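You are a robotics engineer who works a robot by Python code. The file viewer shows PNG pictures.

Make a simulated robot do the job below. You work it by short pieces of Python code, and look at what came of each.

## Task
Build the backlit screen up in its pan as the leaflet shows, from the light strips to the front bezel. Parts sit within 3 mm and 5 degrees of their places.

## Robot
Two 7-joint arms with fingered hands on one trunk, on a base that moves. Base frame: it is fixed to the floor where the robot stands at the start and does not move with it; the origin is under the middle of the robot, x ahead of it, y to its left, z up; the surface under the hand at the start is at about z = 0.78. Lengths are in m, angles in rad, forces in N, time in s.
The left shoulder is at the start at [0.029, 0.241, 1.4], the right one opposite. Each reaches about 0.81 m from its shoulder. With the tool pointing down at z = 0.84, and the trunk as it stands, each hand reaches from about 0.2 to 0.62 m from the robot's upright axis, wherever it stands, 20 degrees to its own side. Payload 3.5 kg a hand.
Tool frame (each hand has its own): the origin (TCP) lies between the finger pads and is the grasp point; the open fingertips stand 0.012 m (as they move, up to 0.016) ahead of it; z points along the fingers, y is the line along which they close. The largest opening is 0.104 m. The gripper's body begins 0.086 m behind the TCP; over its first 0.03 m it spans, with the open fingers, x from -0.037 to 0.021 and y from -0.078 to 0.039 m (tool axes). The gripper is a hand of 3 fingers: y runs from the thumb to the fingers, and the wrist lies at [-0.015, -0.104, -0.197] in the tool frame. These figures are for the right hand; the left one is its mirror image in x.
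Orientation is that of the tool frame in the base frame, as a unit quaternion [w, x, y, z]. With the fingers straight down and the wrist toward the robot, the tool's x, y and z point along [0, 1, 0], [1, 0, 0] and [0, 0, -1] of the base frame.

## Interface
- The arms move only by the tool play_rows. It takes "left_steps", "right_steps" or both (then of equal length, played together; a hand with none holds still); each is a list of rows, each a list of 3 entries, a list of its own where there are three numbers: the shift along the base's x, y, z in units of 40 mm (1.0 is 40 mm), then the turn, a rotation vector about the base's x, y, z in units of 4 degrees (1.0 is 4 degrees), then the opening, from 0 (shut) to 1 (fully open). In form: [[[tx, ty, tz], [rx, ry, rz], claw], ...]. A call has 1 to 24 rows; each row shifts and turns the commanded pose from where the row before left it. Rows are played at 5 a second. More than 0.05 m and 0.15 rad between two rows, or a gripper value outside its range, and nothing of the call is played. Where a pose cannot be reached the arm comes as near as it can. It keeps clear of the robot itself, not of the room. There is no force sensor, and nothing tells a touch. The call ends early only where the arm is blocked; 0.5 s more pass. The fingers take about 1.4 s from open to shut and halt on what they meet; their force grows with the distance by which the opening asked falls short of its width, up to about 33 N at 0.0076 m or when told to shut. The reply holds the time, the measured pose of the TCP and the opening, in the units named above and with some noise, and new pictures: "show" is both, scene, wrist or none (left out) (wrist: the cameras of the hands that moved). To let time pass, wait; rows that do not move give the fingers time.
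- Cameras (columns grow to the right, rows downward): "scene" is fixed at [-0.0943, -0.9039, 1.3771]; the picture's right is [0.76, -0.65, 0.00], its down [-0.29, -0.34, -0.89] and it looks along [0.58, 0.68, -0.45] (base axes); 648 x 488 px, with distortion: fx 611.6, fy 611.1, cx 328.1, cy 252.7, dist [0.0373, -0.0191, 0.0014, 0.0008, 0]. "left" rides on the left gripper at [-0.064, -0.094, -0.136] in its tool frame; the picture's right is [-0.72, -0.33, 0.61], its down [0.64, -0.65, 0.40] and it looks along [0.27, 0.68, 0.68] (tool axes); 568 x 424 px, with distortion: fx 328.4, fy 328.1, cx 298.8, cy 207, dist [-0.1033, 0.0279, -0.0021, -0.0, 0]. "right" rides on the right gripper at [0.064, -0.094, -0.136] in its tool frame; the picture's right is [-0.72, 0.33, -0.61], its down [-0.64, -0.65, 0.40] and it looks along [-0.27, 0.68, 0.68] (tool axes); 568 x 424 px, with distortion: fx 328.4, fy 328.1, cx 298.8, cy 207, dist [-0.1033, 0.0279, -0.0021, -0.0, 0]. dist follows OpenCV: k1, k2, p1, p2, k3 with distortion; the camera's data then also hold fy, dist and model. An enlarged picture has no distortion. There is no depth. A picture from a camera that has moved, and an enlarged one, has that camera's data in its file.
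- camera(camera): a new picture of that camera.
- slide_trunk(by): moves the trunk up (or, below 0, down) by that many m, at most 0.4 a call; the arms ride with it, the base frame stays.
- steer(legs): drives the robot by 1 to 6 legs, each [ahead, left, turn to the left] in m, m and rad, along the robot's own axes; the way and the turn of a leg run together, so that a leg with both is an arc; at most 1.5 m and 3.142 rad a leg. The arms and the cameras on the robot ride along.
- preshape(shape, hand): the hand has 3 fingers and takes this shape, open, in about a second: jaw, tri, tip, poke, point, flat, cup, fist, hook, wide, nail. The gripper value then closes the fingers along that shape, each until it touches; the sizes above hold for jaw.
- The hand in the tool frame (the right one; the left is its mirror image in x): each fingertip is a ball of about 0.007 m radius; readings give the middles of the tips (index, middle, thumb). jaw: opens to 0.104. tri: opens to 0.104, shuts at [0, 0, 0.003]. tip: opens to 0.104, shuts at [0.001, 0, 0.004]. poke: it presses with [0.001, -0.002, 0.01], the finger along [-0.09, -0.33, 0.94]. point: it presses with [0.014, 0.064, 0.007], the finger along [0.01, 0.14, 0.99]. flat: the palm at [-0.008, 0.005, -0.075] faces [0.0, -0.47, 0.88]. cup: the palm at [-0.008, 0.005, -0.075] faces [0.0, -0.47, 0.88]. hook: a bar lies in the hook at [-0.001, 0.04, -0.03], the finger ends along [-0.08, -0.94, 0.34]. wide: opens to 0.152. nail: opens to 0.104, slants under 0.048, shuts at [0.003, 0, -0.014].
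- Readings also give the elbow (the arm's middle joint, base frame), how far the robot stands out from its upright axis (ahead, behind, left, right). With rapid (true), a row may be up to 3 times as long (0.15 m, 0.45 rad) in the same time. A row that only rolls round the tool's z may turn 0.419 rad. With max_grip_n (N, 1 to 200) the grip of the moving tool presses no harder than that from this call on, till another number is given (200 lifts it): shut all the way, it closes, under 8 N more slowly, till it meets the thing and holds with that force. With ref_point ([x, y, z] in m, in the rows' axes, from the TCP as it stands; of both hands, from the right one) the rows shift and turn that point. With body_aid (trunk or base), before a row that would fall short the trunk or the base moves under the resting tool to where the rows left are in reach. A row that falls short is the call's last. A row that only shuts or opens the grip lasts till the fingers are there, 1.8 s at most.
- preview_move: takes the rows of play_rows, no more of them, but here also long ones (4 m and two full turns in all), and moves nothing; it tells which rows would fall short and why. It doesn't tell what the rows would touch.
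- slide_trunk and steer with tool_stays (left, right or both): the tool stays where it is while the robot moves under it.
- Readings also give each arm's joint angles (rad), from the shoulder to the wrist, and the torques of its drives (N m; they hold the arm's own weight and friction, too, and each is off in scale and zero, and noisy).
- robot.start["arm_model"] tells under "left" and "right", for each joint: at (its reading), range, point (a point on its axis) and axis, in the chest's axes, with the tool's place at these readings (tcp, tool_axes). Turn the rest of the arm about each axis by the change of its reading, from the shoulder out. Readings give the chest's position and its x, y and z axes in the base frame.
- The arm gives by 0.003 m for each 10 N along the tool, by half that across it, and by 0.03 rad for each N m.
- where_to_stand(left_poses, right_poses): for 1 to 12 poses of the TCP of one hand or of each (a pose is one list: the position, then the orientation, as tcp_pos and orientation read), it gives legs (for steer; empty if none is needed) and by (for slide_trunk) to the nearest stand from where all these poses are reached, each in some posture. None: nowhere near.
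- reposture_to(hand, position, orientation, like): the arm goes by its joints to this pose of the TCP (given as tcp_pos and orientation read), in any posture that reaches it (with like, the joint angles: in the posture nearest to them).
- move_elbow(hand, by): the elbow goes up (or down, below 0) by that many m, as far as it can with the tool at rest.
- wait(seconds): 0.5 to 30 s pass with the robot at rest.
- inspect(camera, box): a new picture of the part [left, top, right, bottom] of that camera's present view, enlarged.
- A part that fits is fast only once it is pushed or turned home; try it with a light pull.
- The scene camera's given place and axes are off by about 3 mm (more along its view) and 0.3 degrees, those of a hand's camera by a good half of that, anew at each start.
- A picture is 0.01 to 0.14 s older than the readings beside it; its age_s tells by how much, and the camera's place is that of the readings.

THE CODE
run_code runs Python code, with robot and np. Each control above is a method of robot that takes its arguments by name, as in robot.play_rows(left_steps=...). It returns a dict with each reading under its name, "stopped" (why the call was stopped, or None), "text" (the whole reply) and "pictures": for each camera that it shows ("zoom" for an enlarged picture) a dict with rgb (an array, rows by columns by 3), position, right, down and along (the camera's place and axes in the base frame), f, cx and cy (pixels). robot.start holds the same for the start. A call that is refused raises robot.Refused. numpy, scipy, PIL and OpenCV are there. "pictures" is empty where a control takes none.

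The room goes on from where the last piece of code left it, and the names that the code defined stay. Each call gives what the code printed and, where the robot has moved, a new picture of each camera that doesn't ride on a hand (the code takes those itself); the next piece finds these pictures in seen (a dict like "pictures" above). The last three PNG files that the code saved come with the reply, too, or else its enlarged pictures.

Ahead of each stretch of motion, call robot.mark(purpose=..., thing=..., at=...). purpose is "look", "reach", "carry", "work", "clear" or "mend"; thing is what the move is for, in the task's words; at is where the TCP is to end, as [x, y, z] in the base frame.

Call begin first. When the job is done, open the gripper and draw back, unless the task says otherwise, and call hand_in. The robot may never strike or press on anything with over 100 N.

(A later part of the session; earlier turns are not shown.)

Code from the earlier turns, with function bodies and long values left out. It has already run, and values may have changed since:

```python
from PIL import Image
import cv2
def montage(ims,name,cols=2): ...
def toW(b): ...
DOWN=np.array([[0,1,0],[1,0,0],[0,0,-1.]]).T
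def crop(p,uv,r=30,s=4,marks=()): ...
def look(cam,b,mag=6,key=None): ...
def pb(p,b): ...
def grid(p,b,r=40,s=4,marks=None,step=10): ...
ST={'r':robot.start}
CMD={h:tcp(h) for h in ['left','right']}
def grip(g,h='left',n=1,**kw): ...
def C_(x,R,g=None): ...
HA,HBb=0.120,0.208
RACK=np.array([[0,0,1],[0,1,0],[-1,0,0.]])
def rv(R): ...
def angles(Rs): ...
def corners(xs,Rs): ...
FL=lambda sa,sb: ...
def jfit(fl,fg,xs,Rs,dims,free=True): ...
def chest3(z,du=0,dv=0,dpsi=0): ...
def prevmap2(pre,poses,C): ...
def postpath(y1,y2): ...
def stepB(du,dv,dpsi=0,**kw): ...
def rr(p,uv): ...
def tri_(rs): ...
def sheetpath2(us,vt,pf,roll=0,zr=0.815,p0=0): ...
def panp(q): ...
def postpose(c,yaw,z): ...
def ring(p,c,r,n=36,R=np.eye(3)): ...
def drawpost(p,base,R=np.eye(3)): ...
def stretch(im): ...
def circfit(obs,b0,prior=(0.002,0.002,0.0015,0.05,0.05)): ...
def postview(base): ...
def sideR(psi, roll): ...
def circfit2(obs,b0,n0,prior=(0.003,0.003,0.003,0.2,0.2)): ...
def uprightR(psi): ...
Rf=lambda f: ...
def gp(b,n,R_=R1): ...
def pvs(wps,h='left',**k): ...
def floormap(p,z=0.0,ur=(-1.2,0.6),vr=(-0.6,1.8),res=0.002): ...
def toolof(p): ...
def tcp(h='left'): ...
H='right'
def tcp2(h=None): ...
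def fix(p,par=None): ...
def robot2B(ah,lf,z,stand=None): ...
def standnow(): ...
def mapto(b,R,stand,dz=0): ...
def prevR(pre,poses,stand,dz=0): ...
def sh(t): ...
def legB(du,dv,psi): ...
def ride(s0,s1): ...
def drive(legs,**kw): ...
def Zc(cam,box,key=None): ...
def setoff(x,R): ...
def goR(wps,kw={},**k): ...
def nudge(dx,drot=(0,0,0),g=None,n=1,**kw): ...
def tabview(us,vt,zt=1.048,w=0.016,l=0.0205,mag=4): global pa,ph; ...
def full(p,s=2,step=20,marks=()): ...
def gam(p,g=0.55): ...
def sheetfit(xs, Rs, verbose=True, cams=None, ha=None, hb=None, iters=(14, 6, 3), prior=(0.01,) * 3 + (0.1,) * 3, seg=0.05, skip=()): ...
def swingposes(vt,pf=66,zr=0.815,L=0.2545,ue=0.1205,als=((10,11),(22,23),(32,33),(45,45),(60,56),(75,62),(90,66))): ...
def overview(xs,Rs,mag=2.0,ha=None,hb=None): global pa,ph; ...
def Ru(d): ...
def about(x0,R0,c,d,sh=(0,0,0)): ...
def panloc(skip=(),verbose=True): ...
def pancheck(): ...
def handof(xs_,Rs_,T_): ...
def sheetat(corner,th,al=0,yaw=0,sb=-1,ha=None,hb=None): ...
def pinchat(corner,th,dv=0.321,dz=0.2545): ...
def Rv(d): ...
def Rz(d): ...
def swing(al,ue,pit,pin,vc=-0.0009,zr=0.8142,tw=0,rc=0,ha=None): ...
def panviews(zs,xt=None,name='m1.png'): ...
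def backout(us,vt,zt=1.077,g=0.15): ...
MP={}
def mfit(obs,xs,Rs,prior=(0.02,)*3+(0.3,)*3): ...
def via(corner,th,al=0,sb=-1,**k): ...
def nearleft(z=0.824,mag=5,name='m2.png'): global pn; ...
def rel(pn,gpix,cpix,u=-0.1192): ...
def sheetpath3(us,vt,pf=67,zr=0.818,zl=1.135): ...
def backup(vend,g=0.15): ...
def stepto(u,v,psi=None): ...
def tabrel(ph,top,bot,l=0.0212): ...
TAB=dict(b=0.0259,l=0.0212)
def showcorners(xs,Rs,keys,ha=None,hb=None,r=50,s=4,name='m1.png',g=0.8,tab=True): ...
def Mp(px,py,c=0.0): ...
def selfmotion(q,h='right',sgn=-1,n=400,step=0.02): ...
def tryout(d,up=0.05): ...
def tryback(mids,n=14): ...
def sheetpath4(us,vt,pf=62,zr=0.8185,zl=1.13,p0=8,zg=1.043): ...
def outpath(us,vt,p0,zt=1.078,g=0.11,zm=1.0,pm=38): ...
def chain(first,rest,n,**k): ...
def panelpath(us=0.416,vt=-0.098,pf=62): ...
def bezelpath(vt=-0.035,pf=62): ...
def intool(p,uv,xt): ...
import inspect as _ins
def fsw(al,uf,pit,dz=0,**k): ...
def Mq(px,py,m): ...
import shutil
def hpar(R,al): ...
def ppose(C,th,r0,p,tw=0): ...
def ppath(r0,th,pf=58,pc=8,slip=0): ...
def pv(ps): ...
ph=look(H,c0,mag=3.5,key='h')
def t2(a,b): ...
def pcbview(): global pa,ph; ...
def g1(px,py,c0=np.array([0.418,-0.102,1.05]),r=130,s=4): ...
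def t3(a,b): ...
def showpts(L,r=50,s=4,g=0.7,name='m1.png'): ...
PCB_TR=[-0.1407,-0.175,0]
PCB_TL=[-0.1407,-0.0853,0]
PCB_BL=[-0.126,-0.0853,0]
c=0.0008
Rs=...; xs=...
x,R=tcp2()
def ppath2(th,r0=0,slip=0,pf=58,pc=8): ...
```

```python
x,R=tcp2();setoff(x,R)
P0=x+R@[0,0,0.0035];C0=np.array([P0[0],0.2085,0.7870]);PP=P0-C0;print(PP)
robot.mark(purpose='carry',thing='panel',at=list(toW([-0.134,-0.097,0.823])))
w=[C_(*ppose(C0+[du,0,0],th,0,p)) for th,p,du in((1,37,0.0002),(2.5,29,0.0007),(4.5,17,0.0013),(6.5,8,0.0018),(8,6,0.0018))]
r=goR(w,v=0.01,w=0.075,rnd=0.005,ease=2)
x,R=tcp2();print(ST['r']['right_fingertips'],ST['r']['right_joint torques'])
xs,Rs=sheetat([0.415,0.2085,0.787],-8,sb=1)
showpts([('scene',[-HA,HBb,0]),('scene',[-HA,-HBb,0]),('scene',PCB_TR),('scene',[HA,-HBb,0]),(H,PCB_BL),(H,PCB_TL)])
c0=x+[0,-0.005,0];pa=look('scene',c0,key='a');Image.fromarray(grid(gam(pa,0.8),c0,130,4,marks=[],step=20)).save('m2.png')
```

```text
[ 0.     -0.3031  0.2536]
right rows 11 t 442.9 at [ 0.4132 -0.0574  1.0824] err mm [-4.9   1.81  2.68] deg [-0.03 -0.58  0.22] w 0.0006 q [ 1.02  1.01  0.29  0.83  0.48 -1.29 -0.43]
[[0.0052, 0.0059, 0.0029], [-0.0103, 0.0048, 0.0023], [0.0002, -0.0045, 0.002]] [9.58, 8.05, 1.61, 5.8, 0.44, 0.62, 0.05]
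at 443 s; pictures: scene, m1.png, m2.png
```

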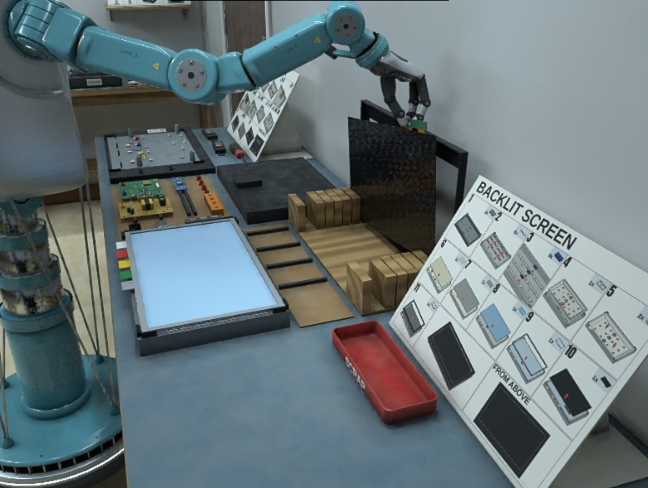

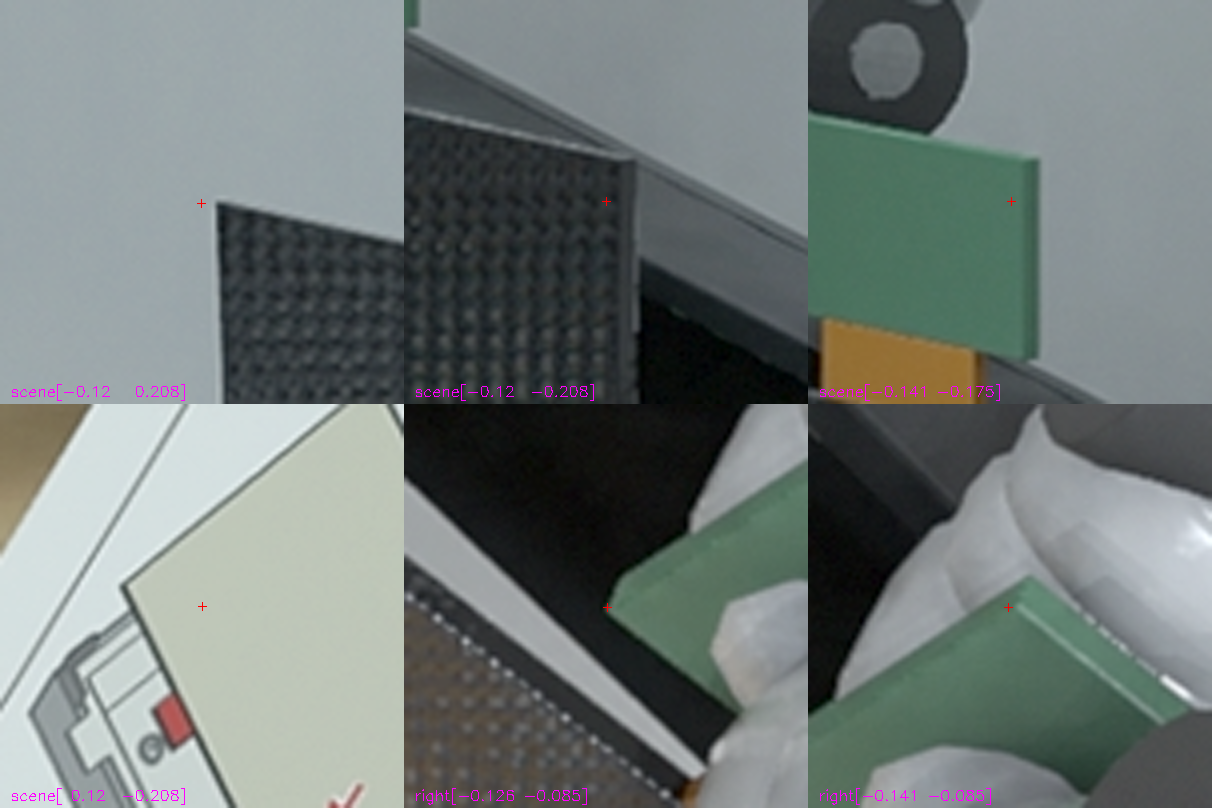

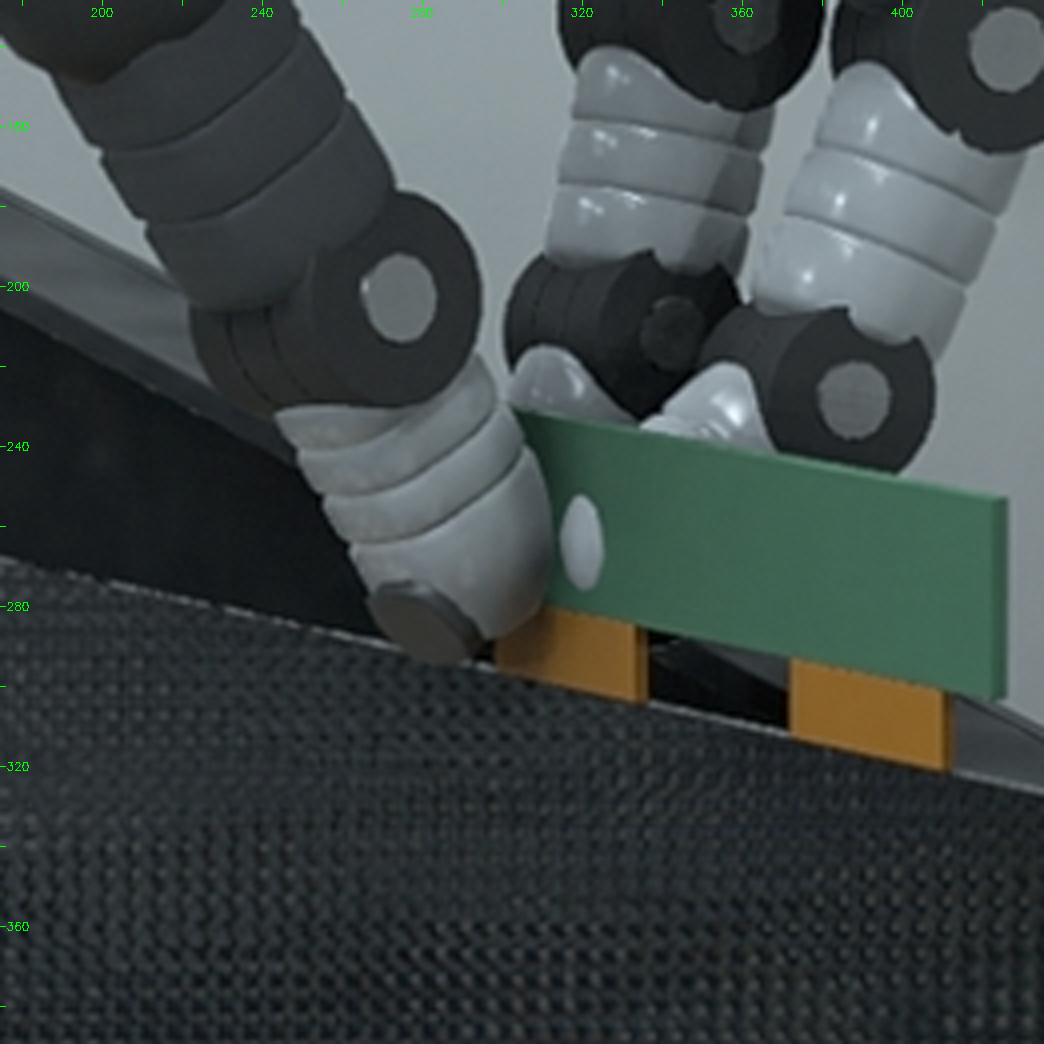

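```python
xs,Rs,T_=mfit([Mp(217,203,-c),Mp(620,162,-c),Mp(637,160,c),Mp(1023,160,-c),Mp(1039,159,c),Mq(1024,360,[-0.126,-0.175,-c]),Mp(607,610,-c),Mp(1016,600,-c)],xs,Rs,prior=(0.004,0.004,0.004,0.03,0.01,0.01))
x,R=tcp2();setoff(x,R)
P1=x+R@[0,0,0.0035];C1=xs+Rs@[HA,HBb,0];print(P1,C1)
PP=Ru(8)@(P1-np.array([P1[0],0.2085,0.787]));print(PP)
```

```text
fit res mm [0.72 0.3  0.13 0.74 0.54 0.61 1.74 1.23]
sheet [0.4183 0.0182 0.9361] (np.float64(0.83), array([-8.45,  0.01, -0.04])) pinch in sheet mm [-130.4  -97.    -1.7] turn in hand [-0.68  5.82 -0.16]
(-1, -1) [ 0.4164 -0.1699  1.0854]
(1, -1) [ 0.4198 -0.2052  0.848 ]
(-1, 1) [0.4167 0.2416 1.0242]
(1, 1) [0.4201 0.2063 0.7868]
[ 0.4146 -0.0585  1.0793] [0.4201 0.2063 0.7868]
[ 0.     -0.3051  0.2523]
at 443 s; pictures: none, as the robot has not moved
```

```python
C0=np.array([0.4150,0.2085,0.787])
w=[C_(*ppose(C0,th,0,6)) for th in(13,18,23,27)]+[C_(*ppose(C0+[0,0,0.012],28,0,6)),C_(*ppose(C0+[0,0,0.09],28,0,6))]
print(pvs(w,h=H,v=0.018,w=0.07))
r=goR(w,v=0.018,w=0.07,rnd=0.01,ease=3)
x,R=tcp2();print(ST['r']['right_fingertips'],ST['r']['right_joint torques'])
Rs=R@T_[1];xs=x+R@T_[0];corners(xs,Rs)
showpts([('scene',[-HA,HBb,0]),('scene',[-HA,-HBb,0]),('scene',[HA,HBb,0]),('scene',[HA,-HBb,0]),(H,PCB_BL),(H,PCB_TL)])
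overview(xs,Rs,mag=1.5)
```

```text
(15, 'every row is in reach')
right rows 16 t 446.4 at [0.4153 0.0602 1.2451] err mm [-3.23  2.21  2.01] deg [-0.09 -0.09  0.39] w 0.0005 q [ 1.45  0.83 -0.17  1.1   0.1  -1.66 -0.31]
[[0.005, 0.0033, 0.0034], [-0.0103, 0.0048, 0.0023], [0.0009, -0.0049, 0.0021]] [13.69, 2.23, 1.26, 4.62, -0.37, 1.08, -0.02]
(-1, -1) [ 0.4177 -0.0437  1.2867]
(1, -1) [ 0.417  -0.1591  1.0763]
(-1, 1) [0.4164 0.321  1.0868]
(1, 1) [0.4157 0.2057 0.8763]
at 446 s; pictures: scene, m1.png, m2.png, m3.png
```

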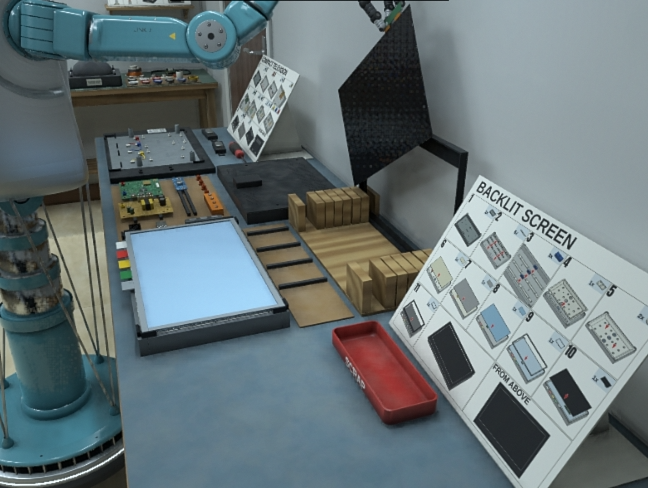

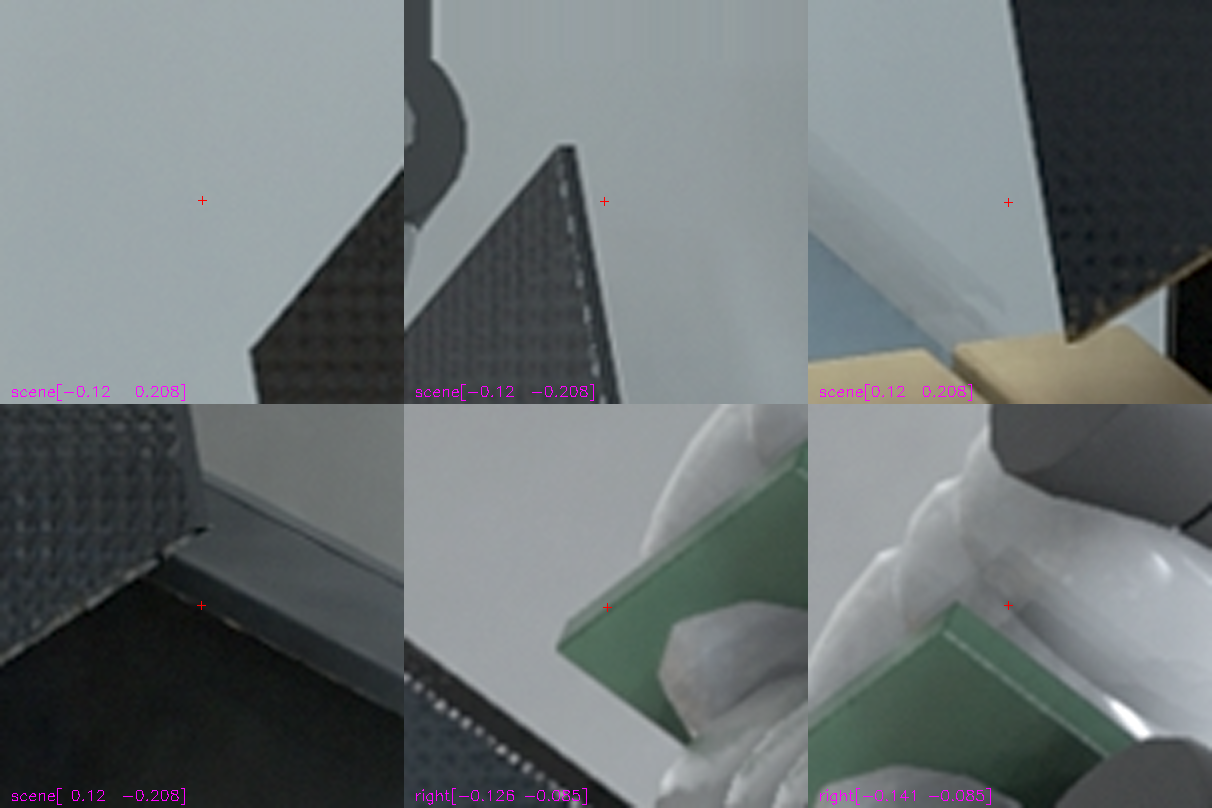

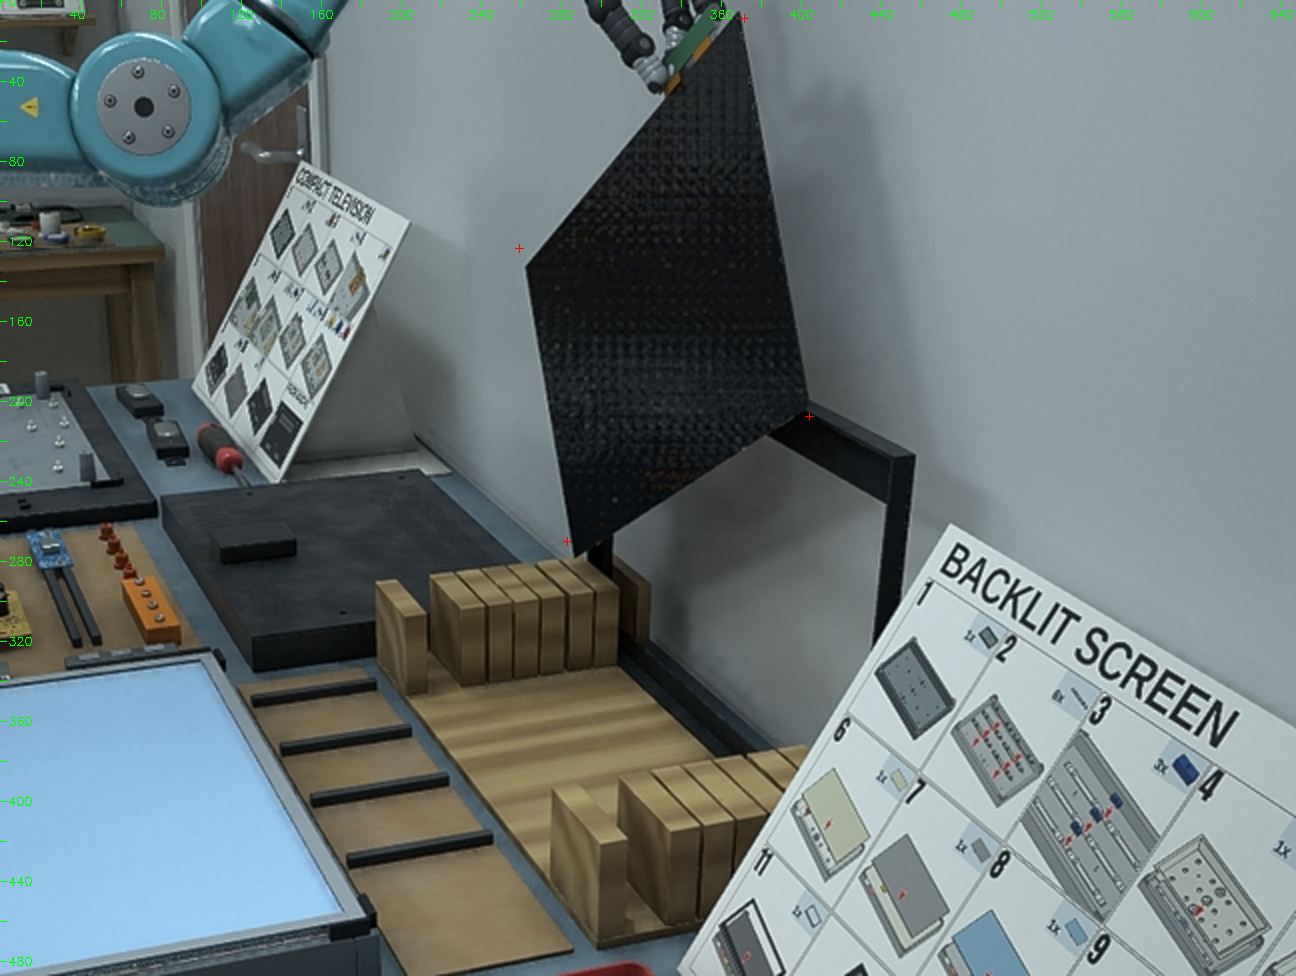

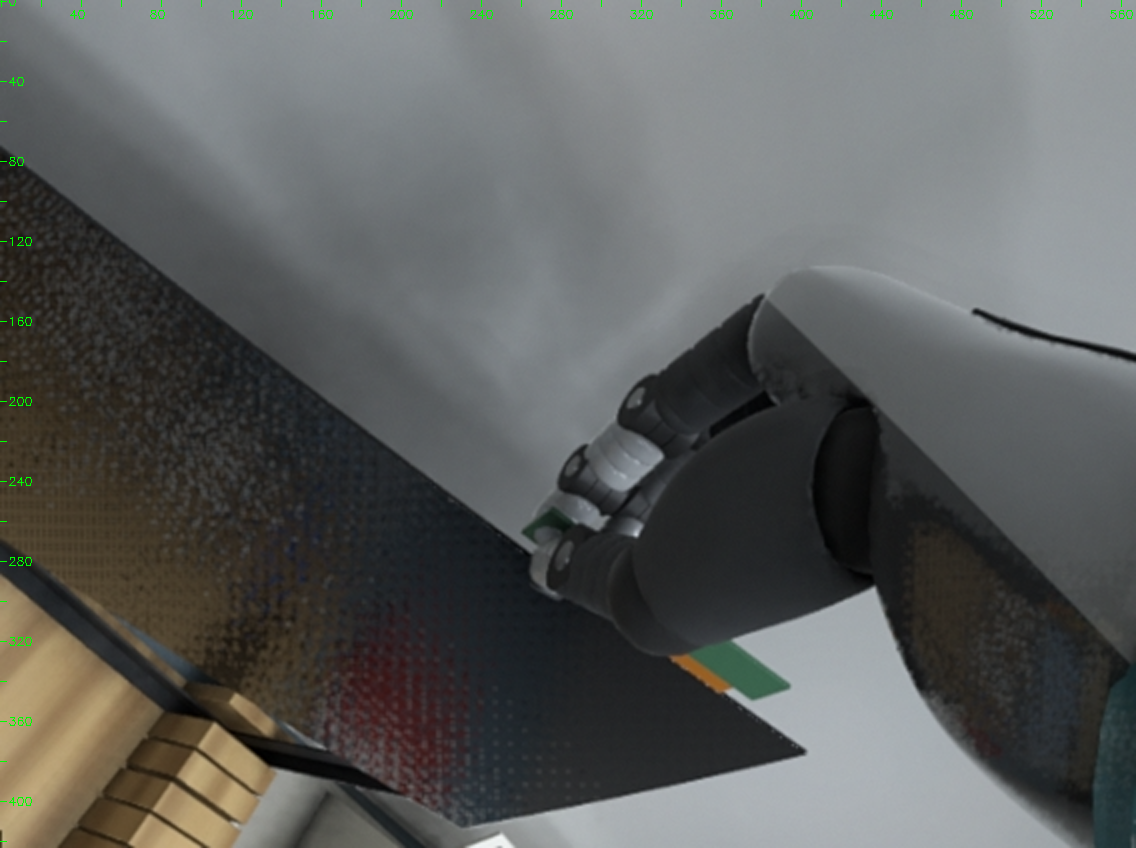

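```python
obs=[Mp(250,349,-c),Mp(560,147,-c),Mp(575,145,c),Mp(1069,343,-c),Mp(190,530,-c),Mp(207,527,c),Mp(557,649,-c),Mp(943,625,-c),(ph,np.array([806,752])/2,[-HA,-HBb,-c]),(ph,np.array([467,827])/2,[HA,-HBb,-c])]
xs,Rs,T_=mfit(obs,xs,Rs)
x,R=tcp2();setoff(x,R)
th0=angles(Rs)[1][0];print(th0)
def pvia(C,th,al=0,**k):return via(C,th,al=al,sb=1,**k)
def rest_(Cv,th,al0=1.0,pf=58):
    L=[pvia([0.117,Cv,0.8215],th,al=al0)]+[pvia([0.117,Cv+(0.2065-Cv)*f,0.8215],th*(1-f),al=al0) for f in(0.33,0.66,1)]
    for al,p_ in((14,20),(35,37),(55,49),(75,pf-2),(90,pf)):
        L.append(C_(*swing(al,0.12,p_,[-0.1305,-0.097,0],zr=0.822,rc=4)))
    return L
for Cv in(0.2065,0.19,0.17):
    first=[pvia([0.33,0.19,0.872],th0),pvia([0.22,0.19,0.872],th0),pvia([0.117,Cv,0.836],th0,al=1)]
    print(Cv,first[-1][0],chain(first,rest_(Cv,th0),n=14))
```

```text
fit res mm [0.63 0.12 0.48 0.51 1.11 1.11 0.17 0.38 0.27 1.95]
sheet [0.4157 0.0728 1.0793] (np.float64(-1.03), array([-31.53,  -0.29,  -0.44])) pinch in sheet mm [-131.7  -97.4   -1.1] turn in hand [-3.51  6.52 -0.73]
(-1, -1) [ 0.4157 -0.0418  1.2904]
(1, -1) [ 0.412  -0.1673  1.0858]
(-1, 1) [0.4193 0.3128 1.0728]
(1, 1) [0.4156 0.1873 0.8683]
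-31.53
0.2065 [0.112  0.0772 1.2108] right hand would fall short: row 15 (row 15: joint 4, 6 at its end (1 is at the shoulder); short by 0.009 m and 0.0 rad; another posture of the arm re
0.19 [0.112  0.0607 1.2108] every row is in reach
0.17 [0.112  0.0407 1.2108] every row is in reach
at 446 s; pictures: scene
```

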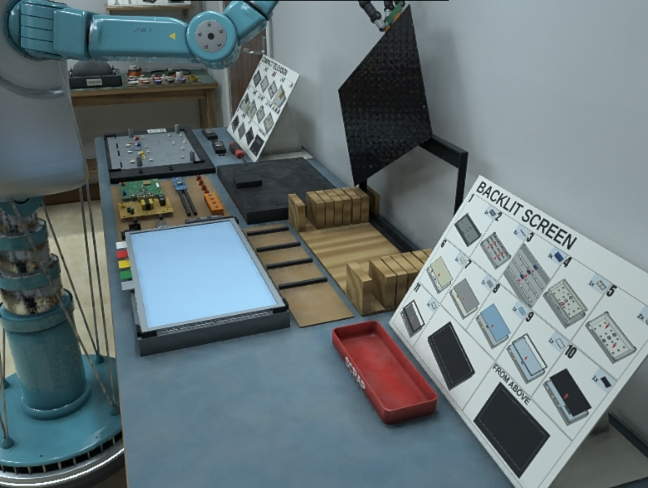

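```python
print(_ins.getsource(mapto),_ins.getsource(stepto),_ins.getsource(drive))
st=standnow()
def pall(th,sl=0,pf=58):
    # th: panel tilt; sl: further slip of the panel in the pinch
    T=(T_[0],T_[1])
    def pz(C,t,al=0):
        xs_,Rs_=sheetat(C,t,al=al,sb=1);xh,Rh=handof(xs_,Rs_,T);P_=xh+Rh@[0,0,0.0035];Rh=Ru(sl)@Rh;return P_-Rh@[0,0,0.0035],Rh
    L=[pz([0.30,0.2,0.872],th),pz([0.22,0.2,0.872],th),pz([0.117,0.2065,0.836],th,1),pz([0.112,0.2065,0.8215],th,1)]+[pz([0.117,0.2065,0.8215],th*(1-f),1) for f in(0.25,0.5,0.75,1)]
    for al,p_ in((14,20),(25,28),(35,37),(45,43),(55,49),(65,53),(75,pf-2),(83,pf-1),(90,pf)):
        L.append(swing(al,0.12,p_,[-0.1317,-0.097,0],zr=0.822,rc=3.5+sl))
    L.append((L[-1][0]+[-0.028,0,0],L[-1][1]))
    return [C_(a,b)[:2] for a,b in L]
for du,dv,dz in((0,0,0),(0,0,-0.05),(0,0,-0.1),(-0.04,0,0),(-0.07,0,0),(-0.04,-0.02,0),(-0.06,-0.03,0),(-0.04,0,-0.04),(0,-0.06,0),(0,0.06,0)):
    print(du,dv,dz,[sh(prevR([],pall(th,sl),(st[0]+du,st[1]+dv,st[2]),dz)) for th,sl in((-31.5,0),(-34,2.5),(-35,3.5))])
```

```text
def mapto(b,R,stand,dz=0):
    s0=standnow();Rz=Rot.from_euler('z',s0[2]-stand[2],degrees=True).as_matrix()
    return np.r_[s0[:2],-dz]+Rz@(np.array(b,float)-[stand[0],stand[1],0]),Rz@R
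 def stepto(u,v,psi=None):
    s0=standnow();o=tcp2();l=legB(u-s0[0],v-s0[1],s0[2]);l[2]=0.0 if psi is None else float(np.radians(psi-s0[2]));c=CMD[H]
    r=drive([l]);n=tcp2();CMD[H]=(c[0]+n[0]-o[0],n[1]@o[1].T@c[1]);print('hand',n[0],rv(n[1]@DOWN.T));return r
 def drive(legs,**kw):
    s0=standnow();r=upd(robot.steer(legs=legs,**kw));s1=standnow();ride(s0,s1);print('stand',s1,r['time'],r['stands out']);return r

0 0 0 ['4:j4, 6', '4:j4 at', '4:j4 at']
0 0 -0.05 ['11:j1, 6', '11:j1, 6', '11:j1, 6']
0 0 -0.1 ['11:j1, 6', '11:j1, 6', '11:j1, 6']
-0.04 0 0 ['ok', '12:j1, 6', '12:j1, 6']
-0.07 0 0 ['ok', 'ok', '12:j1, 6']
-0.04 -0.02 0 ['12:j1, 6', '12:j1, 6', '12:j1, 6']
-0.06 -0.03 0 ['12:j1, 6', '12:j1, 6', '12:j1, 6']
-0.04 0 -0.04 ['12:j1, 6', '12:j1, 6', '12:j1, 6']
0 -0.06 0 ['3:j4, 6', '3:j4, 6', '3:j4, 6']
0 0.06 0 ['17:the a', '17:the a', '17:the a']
at 446 s; pictures: scene
```

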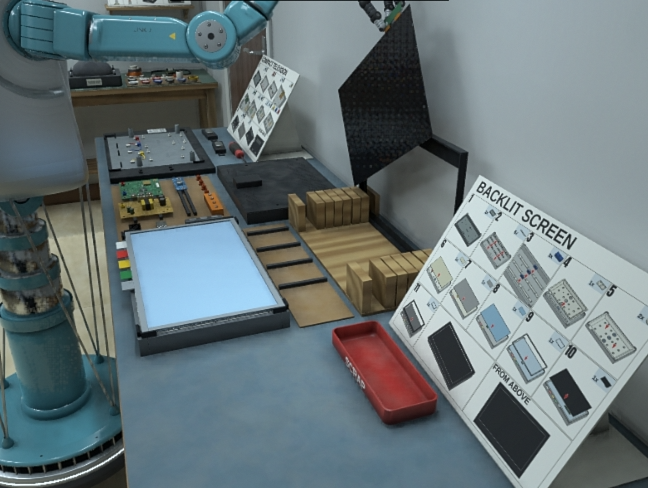

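```python
def pall(th,sl=0,pf=58,dp=0,rc=3.5):
    T=(T_[0],T_[1])
    def pz(C,t,al=0):
        xs_,Rs_=sheetat(C,t,al=al,sb=1);xh,Rh=handof(xs_,Rs_,T);P_=xh+Rh@[0,0,0.0035];Rh=Ru(sl)@Rh;return P_-Rh@[0,0,0.0035],Rh
    L=[pz([0.30,0.2,0.872],th),pz([0.22,0.2,0.872],th),pz([0.117,0.2065,0.836],th,1),pz([0.112,0.2065,0.8215],th,1)]+[pz([0.117,0.2065,0.8215],th*(1-f),1) for f in(0.25,0.5,0.75,1)]
    for al,p_ in((14,20+dp*0.6),(25,28+dp),(35,37+dp),(45,43+dp),(55,49+dp),(65,53+dp*0.7),(75,pf-2+dp*0.3),(83,pf-1),(90,pf)):
        L.append(swing(al,0.12,p_,[-0.1317,-0.097,0],zr=0.822,rc=rc+sl))
    L.append((L[-1][0]+[-0.028,0,0],L[-1][1]))
    return [C_(a,b)[:2] for a,b in L]
for du,dv,dz in((-0.03,0,0),(-0.05,0,0),(-0.07,0,0),(-0.1,0,0),(-0.03,0.02,0),(-0.05,0.02,0),(-0.07,0.02,0),(-0.05,0.04,0),(-0.07,0.04,0)):
    print(du,dv,dz,[sh(prevR([],pall(th,sl,dp=dp),(st[0]+du,st[1]+dv,st[2]),dz)) for dp in(0,7) for th,sl in((-31.5,0),(-35,3.5))])
```

```text
-0.03 0 0 ['ok', '12:j1, 6', 'ok', '11:j1, 6']
-0.05 0 0 ['ok', '12:j1, 6', 'ok', '12:j1, 6']
-0.07 0 0 ['ok', '12:j1, 6', 'ok', '12:j1, 6']
-0.1 0 0 ['ok', 'ok', 'ok', 'ok']
-0.03 0.02 0 ['ok', 'ok', 'ok', 'ok']
-0.05 0.02 0 ['ok', 'ok', 'ok', 'ok']
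-0.07 0.02 0 ['ok', 'ok', 'ok', 'ok']
-0.05 0.04 0 ['ok', 'ok', 'ok', 'ok']
-0.07 0.04 0 ['ok', 'ok', 'ok', 'ok']
at 446 s; pictures: scene
```

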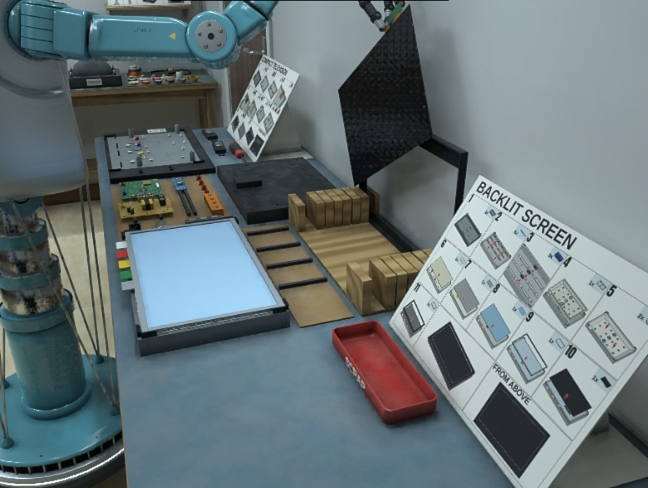

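```python
def bezposes(vt=-0.015,p0=2,pf=60):
    def hp(P,p):
        Rh=Rv(-p)@DOWN;return C_(np.array(P)-Rh@[0,0,0.0035],Rh)[:2]
    L=[hp([0.4466,vt,1.10],p0),hp([0.4466,vt,1.063],p0),hp([0.4466,vt,1.15],p0),hp([0.30,vt,1.15],p0+5),hp([0.15,vt,1.14],p0+15)]
    for al,p_,s in((30,36,0.02),(45,50,0.014),(60,54,0.009),(75,pf-3,0.005),(83,pf-1,0.003),(90,pf,0.002)):
        a=np.radians(al);l=0.2745-s
        L.append(hp([0.128-l*np.sin(a)-0.005*np.cos(a),vt,0.8235+l*np.cos(a)-0.005*np.sin(a)],p_))
    L.append((L[-1][0]+[-0.028,0,0],L[-1][1]));return L
for du,dv,dz in((0,0,0),(-0.03,0.02,0),(-0.04,0.025,0),(-0.05,0.03,0),(-0.07,0.03,0)):
    print(du,dv,dz,[sh(prevR([],bezposes(p0=p0),(st[0]+du,st[1]+dv,st[2]),dz)) for p0 in(-8,2,12)])
print(ST['r']['stands out'])
```

```text
0 0 0 ['1:the a', '1:the a', '9:selfm']
-0.03 0.02 0 ['1:the a', '1:the a', '1:the a']
-0.04 0.025 0 ['1:the a', '1:the a', '1:the a']
-0.05 0.03 0 ['1:the a', '1:the a', '1:the a']
-0.07 0.03 0 ['1:the a', '1:the a', '1:the a']
[0.572, 0.288, 0.585, 0.697]
at 446 s; pictures: scene
```

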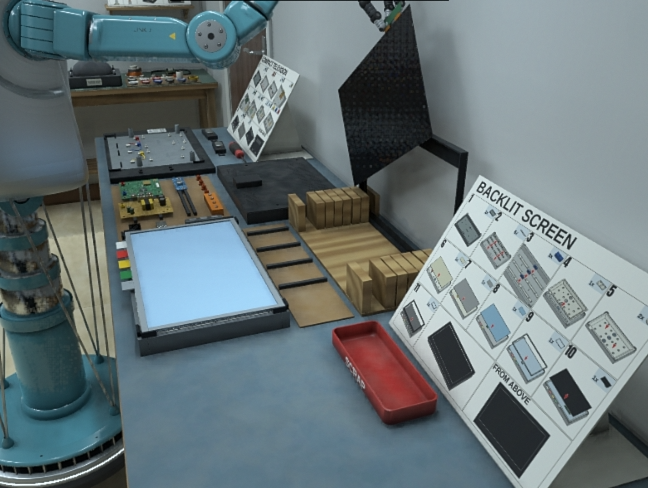

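```python
x,R=tcp2();setoff(x,R)
r=goR([pvia([0.36,0.186,0.874],th0,al=-0.5),pvia([0.185,0.181,0.872],th0,al=0)],v=0.026,ease=3.5)
s0=standnow();r=stepto(s0[0]-0.04,s0[1]+0.025)
x,R=tcp2();print(ST['r']['right_fingertips'],ST['r']['right_joint angles'])
Rs=R@T_[1];xs=x+R@T_[0];corners(xs,Rs)
showpts([('scene',[-HA,HBb,0]),('scene',[-HA,-HBb,0]),('scene',[HA,HBb,0]),('scene',[HA,-HBb,0]),(H,PCB_BL),(H,[-HA,-HBb,0])])
overview(xs,Rs,mag=1.5)
```

```text
right rows 13 t 449.6 at [0.1832 0.0523 1.2492] err mm [-3.47  0.54  2.33] deg [-0.04 -0.26  0.1 ] w 0.0004 q [-0.44  1.43  1.35  2.16  0.98 -2.01  0.31]
stand [-0.3978  0.436  27.6744] 450.8 [0.361, 0.288, 0.585, 0.605]
hand [0.1422 0.0784 1.2501] [-28.    -6.47   2.24]
[[0.0068, 0.005, 0.0027], [-0.0114, 0.0053, 0.0024], [0.0009, -0.0049, 0.0021]] [-0.435, 1.433, 1.353, 2.166, 0.983, -2.012, 0.311]
(-1, -1) [ 0.1431 -0.0237  1.2949]
(1, -1) [ 0.1441 -0.1492  1.0903]
(-1, 1) [0.1456 0.3309 1.0774]
(1, 1) [0.1467 0.2054 0.8728]
at 451 s; pictures: scene, m1.png, m2.png, m3.png
```

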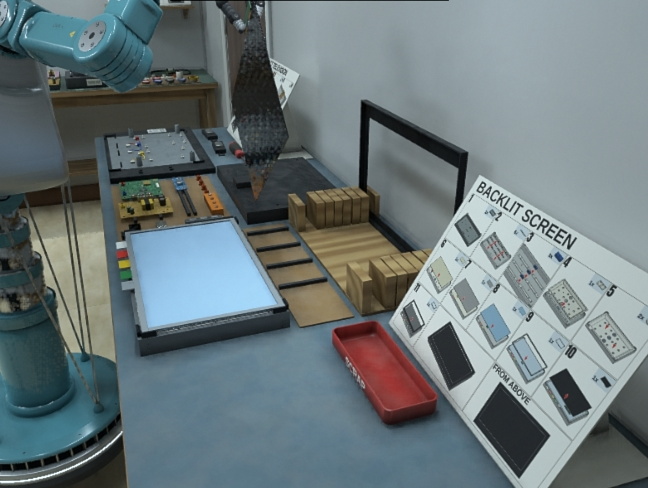

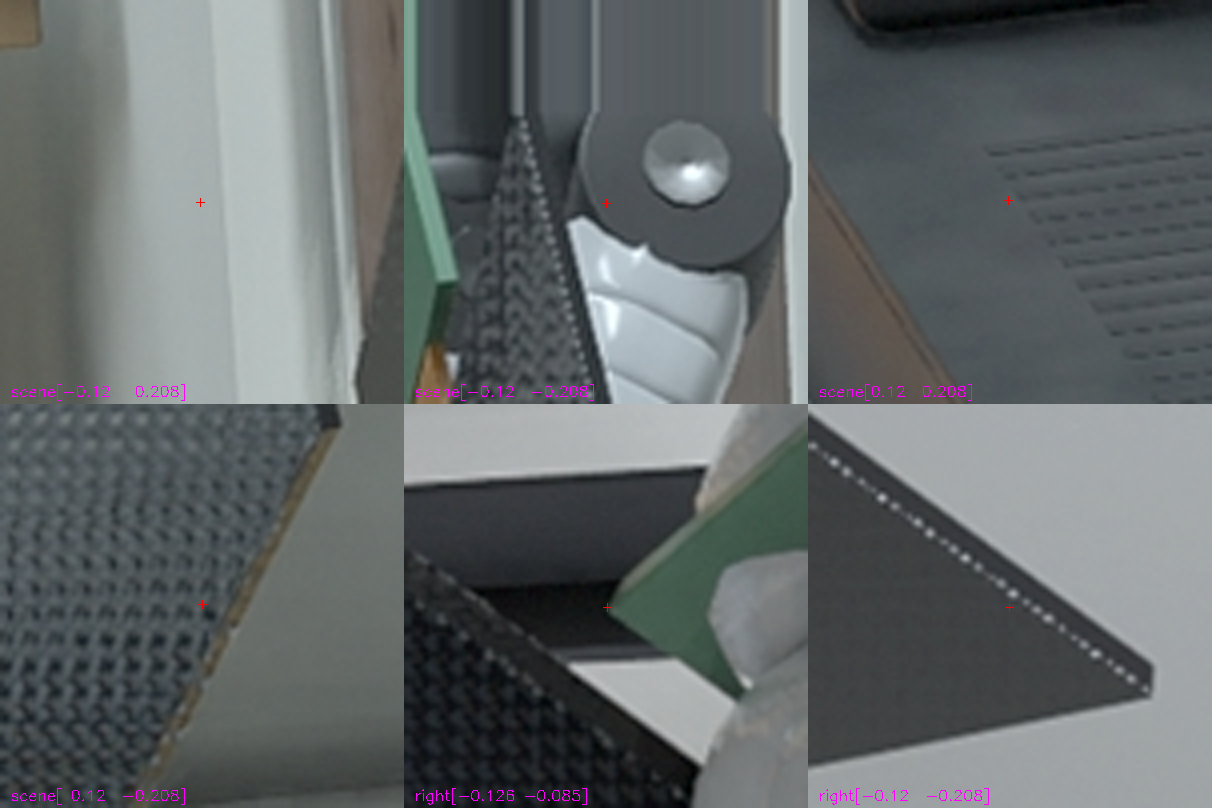

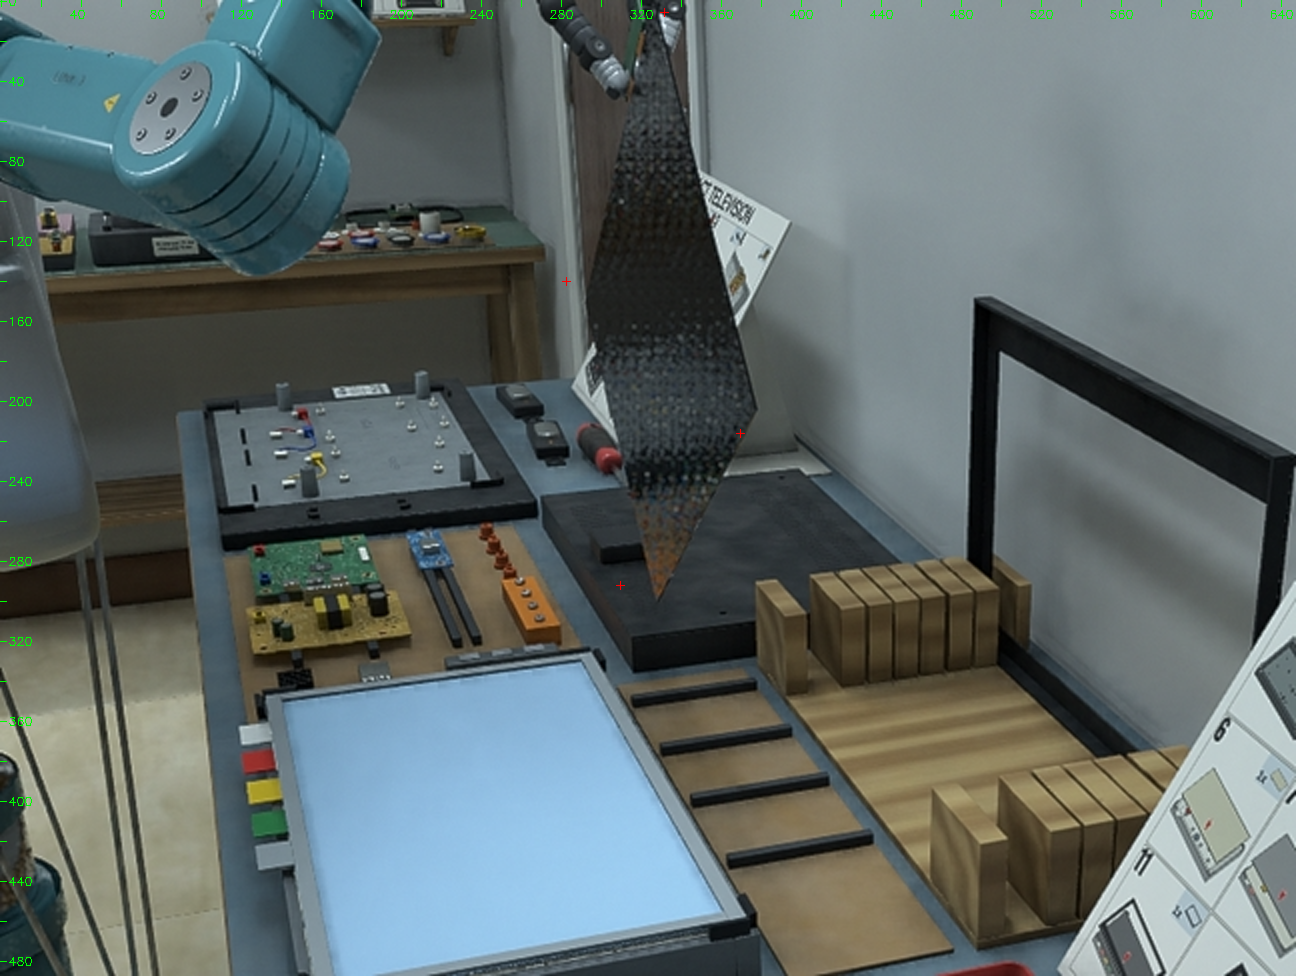

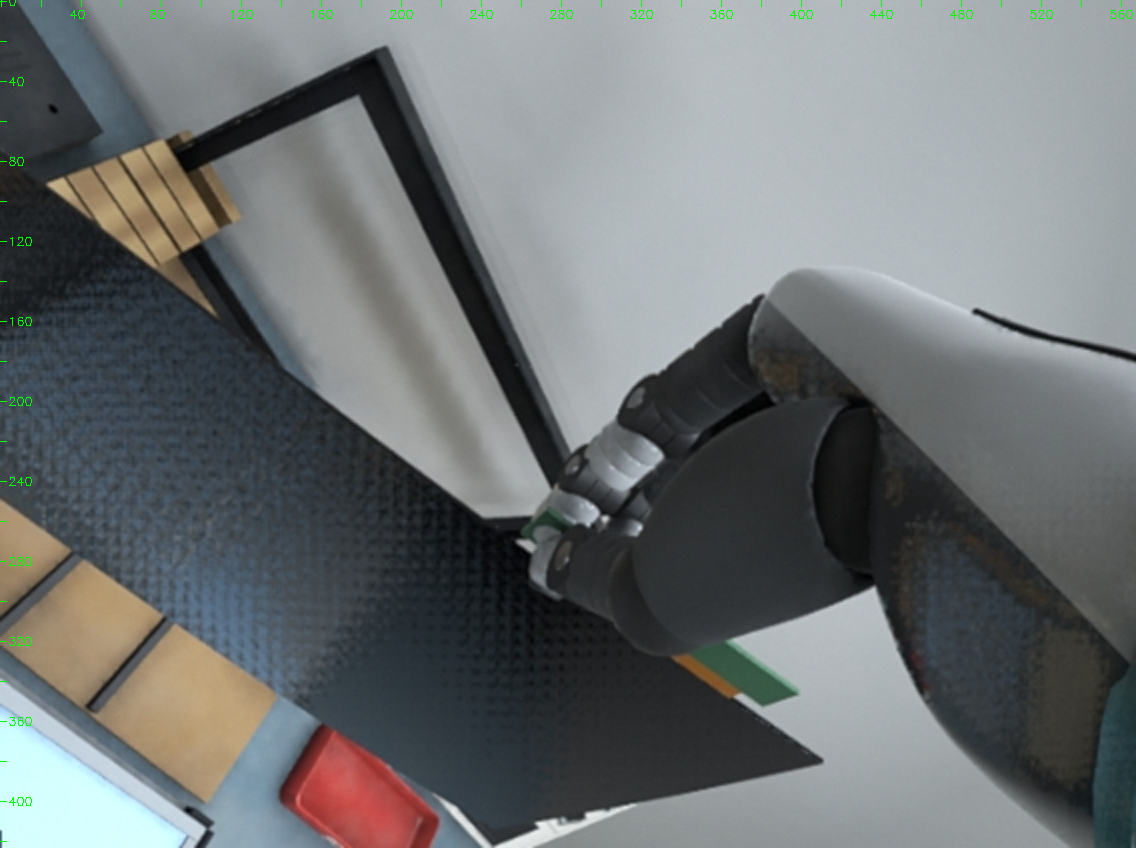

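```python
obs=[(pa,np.array([585,310])/2,[-HA,HBb,-c]),(pa,np.array([657,601])/2,[HA,HBb,-c]),Mp(323,430,-c),Mp(610,605,-c),Mp(1150,694,-c),(ph,np.array([494,846])/2,[HA,-HBb,-c])]
xs,Rs,T_=mfit(obs,xs,Rs)
showpts([('scene',[-HA,HBb,0]),('scene',PCB_TR),('scene',[HA,HBb,0]),('scene',[HA,-HBb,0]),(H,PCB_BL),(H,[-HA,-HBb,0])])
```

```text
fit res mm [3.02 3.33 3.08 1.76 0.89 4.68]
sheet [0.1533 0.0777 1.0828] (np.float64(2.5), array([-35.57,  -0.44,  -2.92])) pinch in sheet mm [-133.2  -96.8   -1. ] turn in hand [-7.77  4.56 -2.88]
(-1, -1) [ 0.1386 -0.0213  1.3011]
(1, -1) [ 0.1471 -0.1612  1.1063]
(-1, 1) [0.1594 0.3166 1.0593]
(1, 1) [0.1679 0.1766 0.8645]
at 451 s; pictures: m1.png
```

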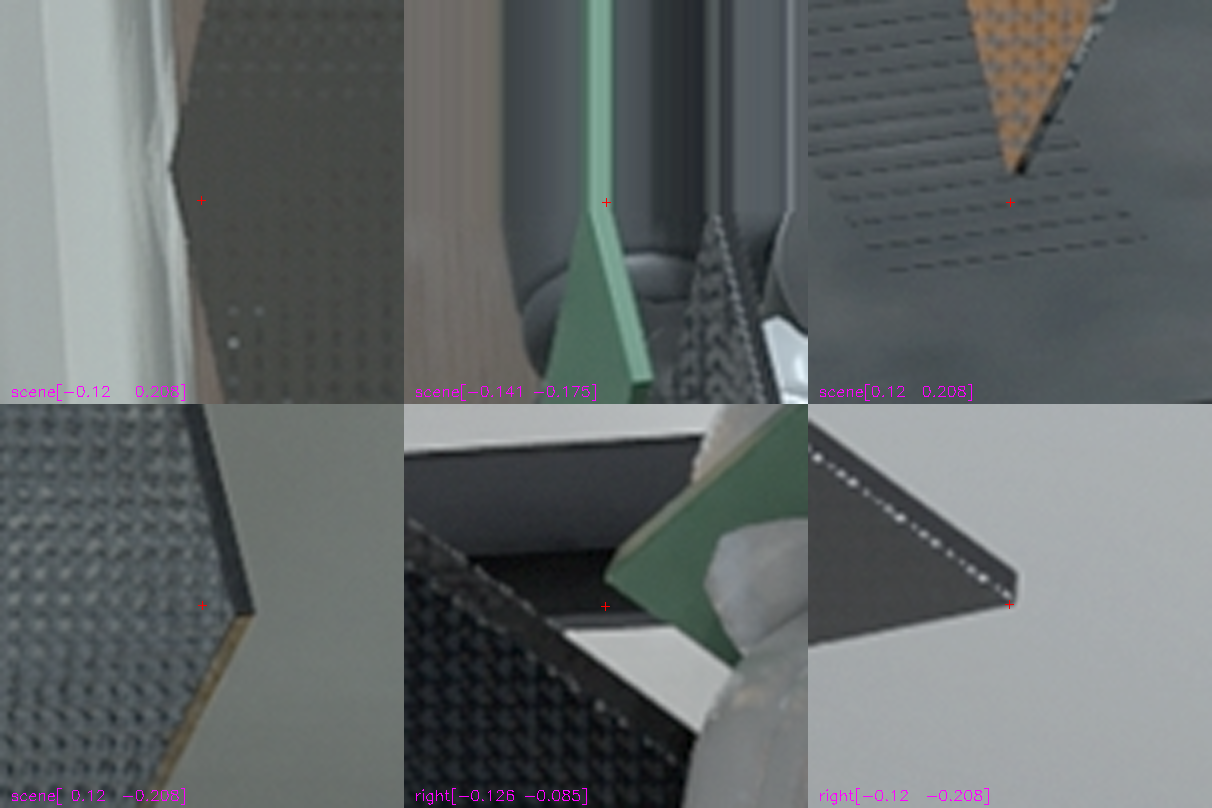

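```python
obs=[Mp(171,166,-c),Mq(633,383,[-0.126,-0.175,-c]),Mq(652,382,[-0.126,-0.175,c]),Mp(1011,175,-c),Mp(1023,173,c),Mp(235,617,-c),Mp(255,614,c),Mp(606,579,-c),Mp(1015,603,-c),Mp(1017,572,c)]
xs,Rs,T_=mfit(obs,xs,Rs)
```

```text
fit res mm [0.41 0.55 0.68 0.48 0.57 0.69 0.68 0.84 0.46 0.41]
sheet [0.1542 0.0801 1.0836] (np.float64(3.39), array([-35.13,  -0.21,  -2.73])) pinch in sheet mm [-131.9  -97.3   -0.8] turn in hand [-7.33  3.85 -2.62]
(-1, -1) [ 0.1389 -0.0205  1.3011]
(1, -1) [ 0.1505 -0.159   1.1054]
(-1, 1) [0.158  0.3192 1.0618]
(1, 1) [0.1696 0.1808 0.8661]
at 451 s; pictures: none, as the robot has not moved
```

```python
x,R=tcp2();setoff(x,R);th0=-35.1
print([ (j['range']) for j in robot.start['arm_model']['right']['joints']] if 'joints' in robot.start['arm_model']['right'] else robot.start['arm_model']['right'].keys())
def rest_(th,al0=1.0,pf=58,rc=7.3,tw=2.5):
    L=[pvia([0.117,0.2062,0.8215],th,al=al0)]+[pvia([0.117,0.2062,0.8215],th*(1-f),al=al0) for f in(0.15,0.3,0.5,0.75,1)]
    for al,p_ in((14,18),(25,27),(35,36),(45,43),(55,49),(65,53),(75,pf-2),(90,pf)):
        L.append(C_(*swing(al,0.12,p_,[-0.1319,-0.0973,0],zr=0.822,rc=rc,tw=tw)))
    L.append((L[-1][0]+[-0.028,0,0],L[-1][1]));return L
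for al0 in(0.5,2,3.4):
    first=[pvia([0.122,0.203,0.852],th0,al=al0),pvia([0.117,0.2062,0.833],th0,al=al0)]
    print(al0,first[-1][0],chain(first,rest_(th0,al0),n=7))
```

```text
dict_keys(['at', 'range', 'point', 'axis', 'slides', 'tcp', 'tool_axes'])
0.5 [0.1162 0.1024 1.2155] every row is in reach
2 [0.1061 0.1024 1.2153] every row is in reach
3.4 [0.0967 0.1024 1.2148] every row is in reach
at 451 s; pictures: scene
```

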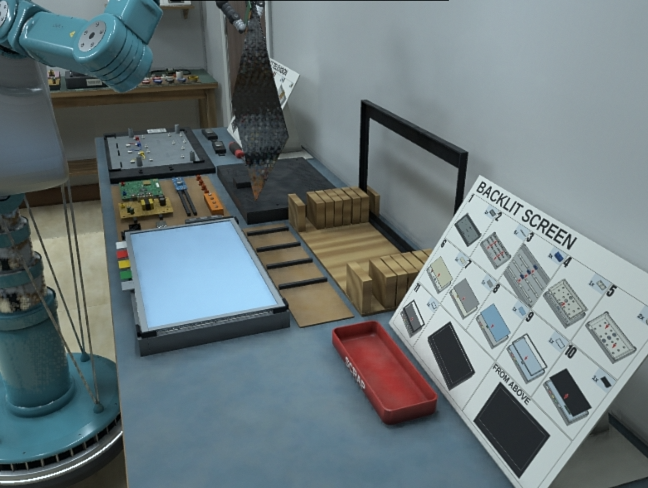

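```python
first=[pvia([0.126,0.201,0.848],th0,al=2.7),pvia([0.116,0.2050,0.832],th0,al=2.5)]
r=goR(first,v=0.009,w=0.03,rnd=0.01,ease=3)
x,R=tcp2();Rs=R@T_[1];xs=x+R@T_[0];corners(xs,Rs)
PL=[('scene',[-HA,HBb,0]),('scene',PCB_TR),('scene',[HA,HBb,0]),('scene',[HA,-HBb,0]),(H,PCB_BL),(H,[-HA,-HBb,0])]
showpts(PL)
```

```text
right rows 10 t 453.1 at [0.0981 0.1006 1.2151] err mm [-3.59 -0.55  0.99] deg [ 0.03 -0.14  0.07] w 0.0008 q [-0.84  1.35  1.69  2.39  1.1  -2.02  0.49]
(-1, -1) [0.0964 0.0014 1.2665]
(1, -1) [ 0.1044 -0.1363  1.0701]
(-1, 1) [0.1064 0.3421 1.0279]
(1, 1) [0.1145 0.2043 0.8316]
at 453 s; pictures: scene, m1.png
```

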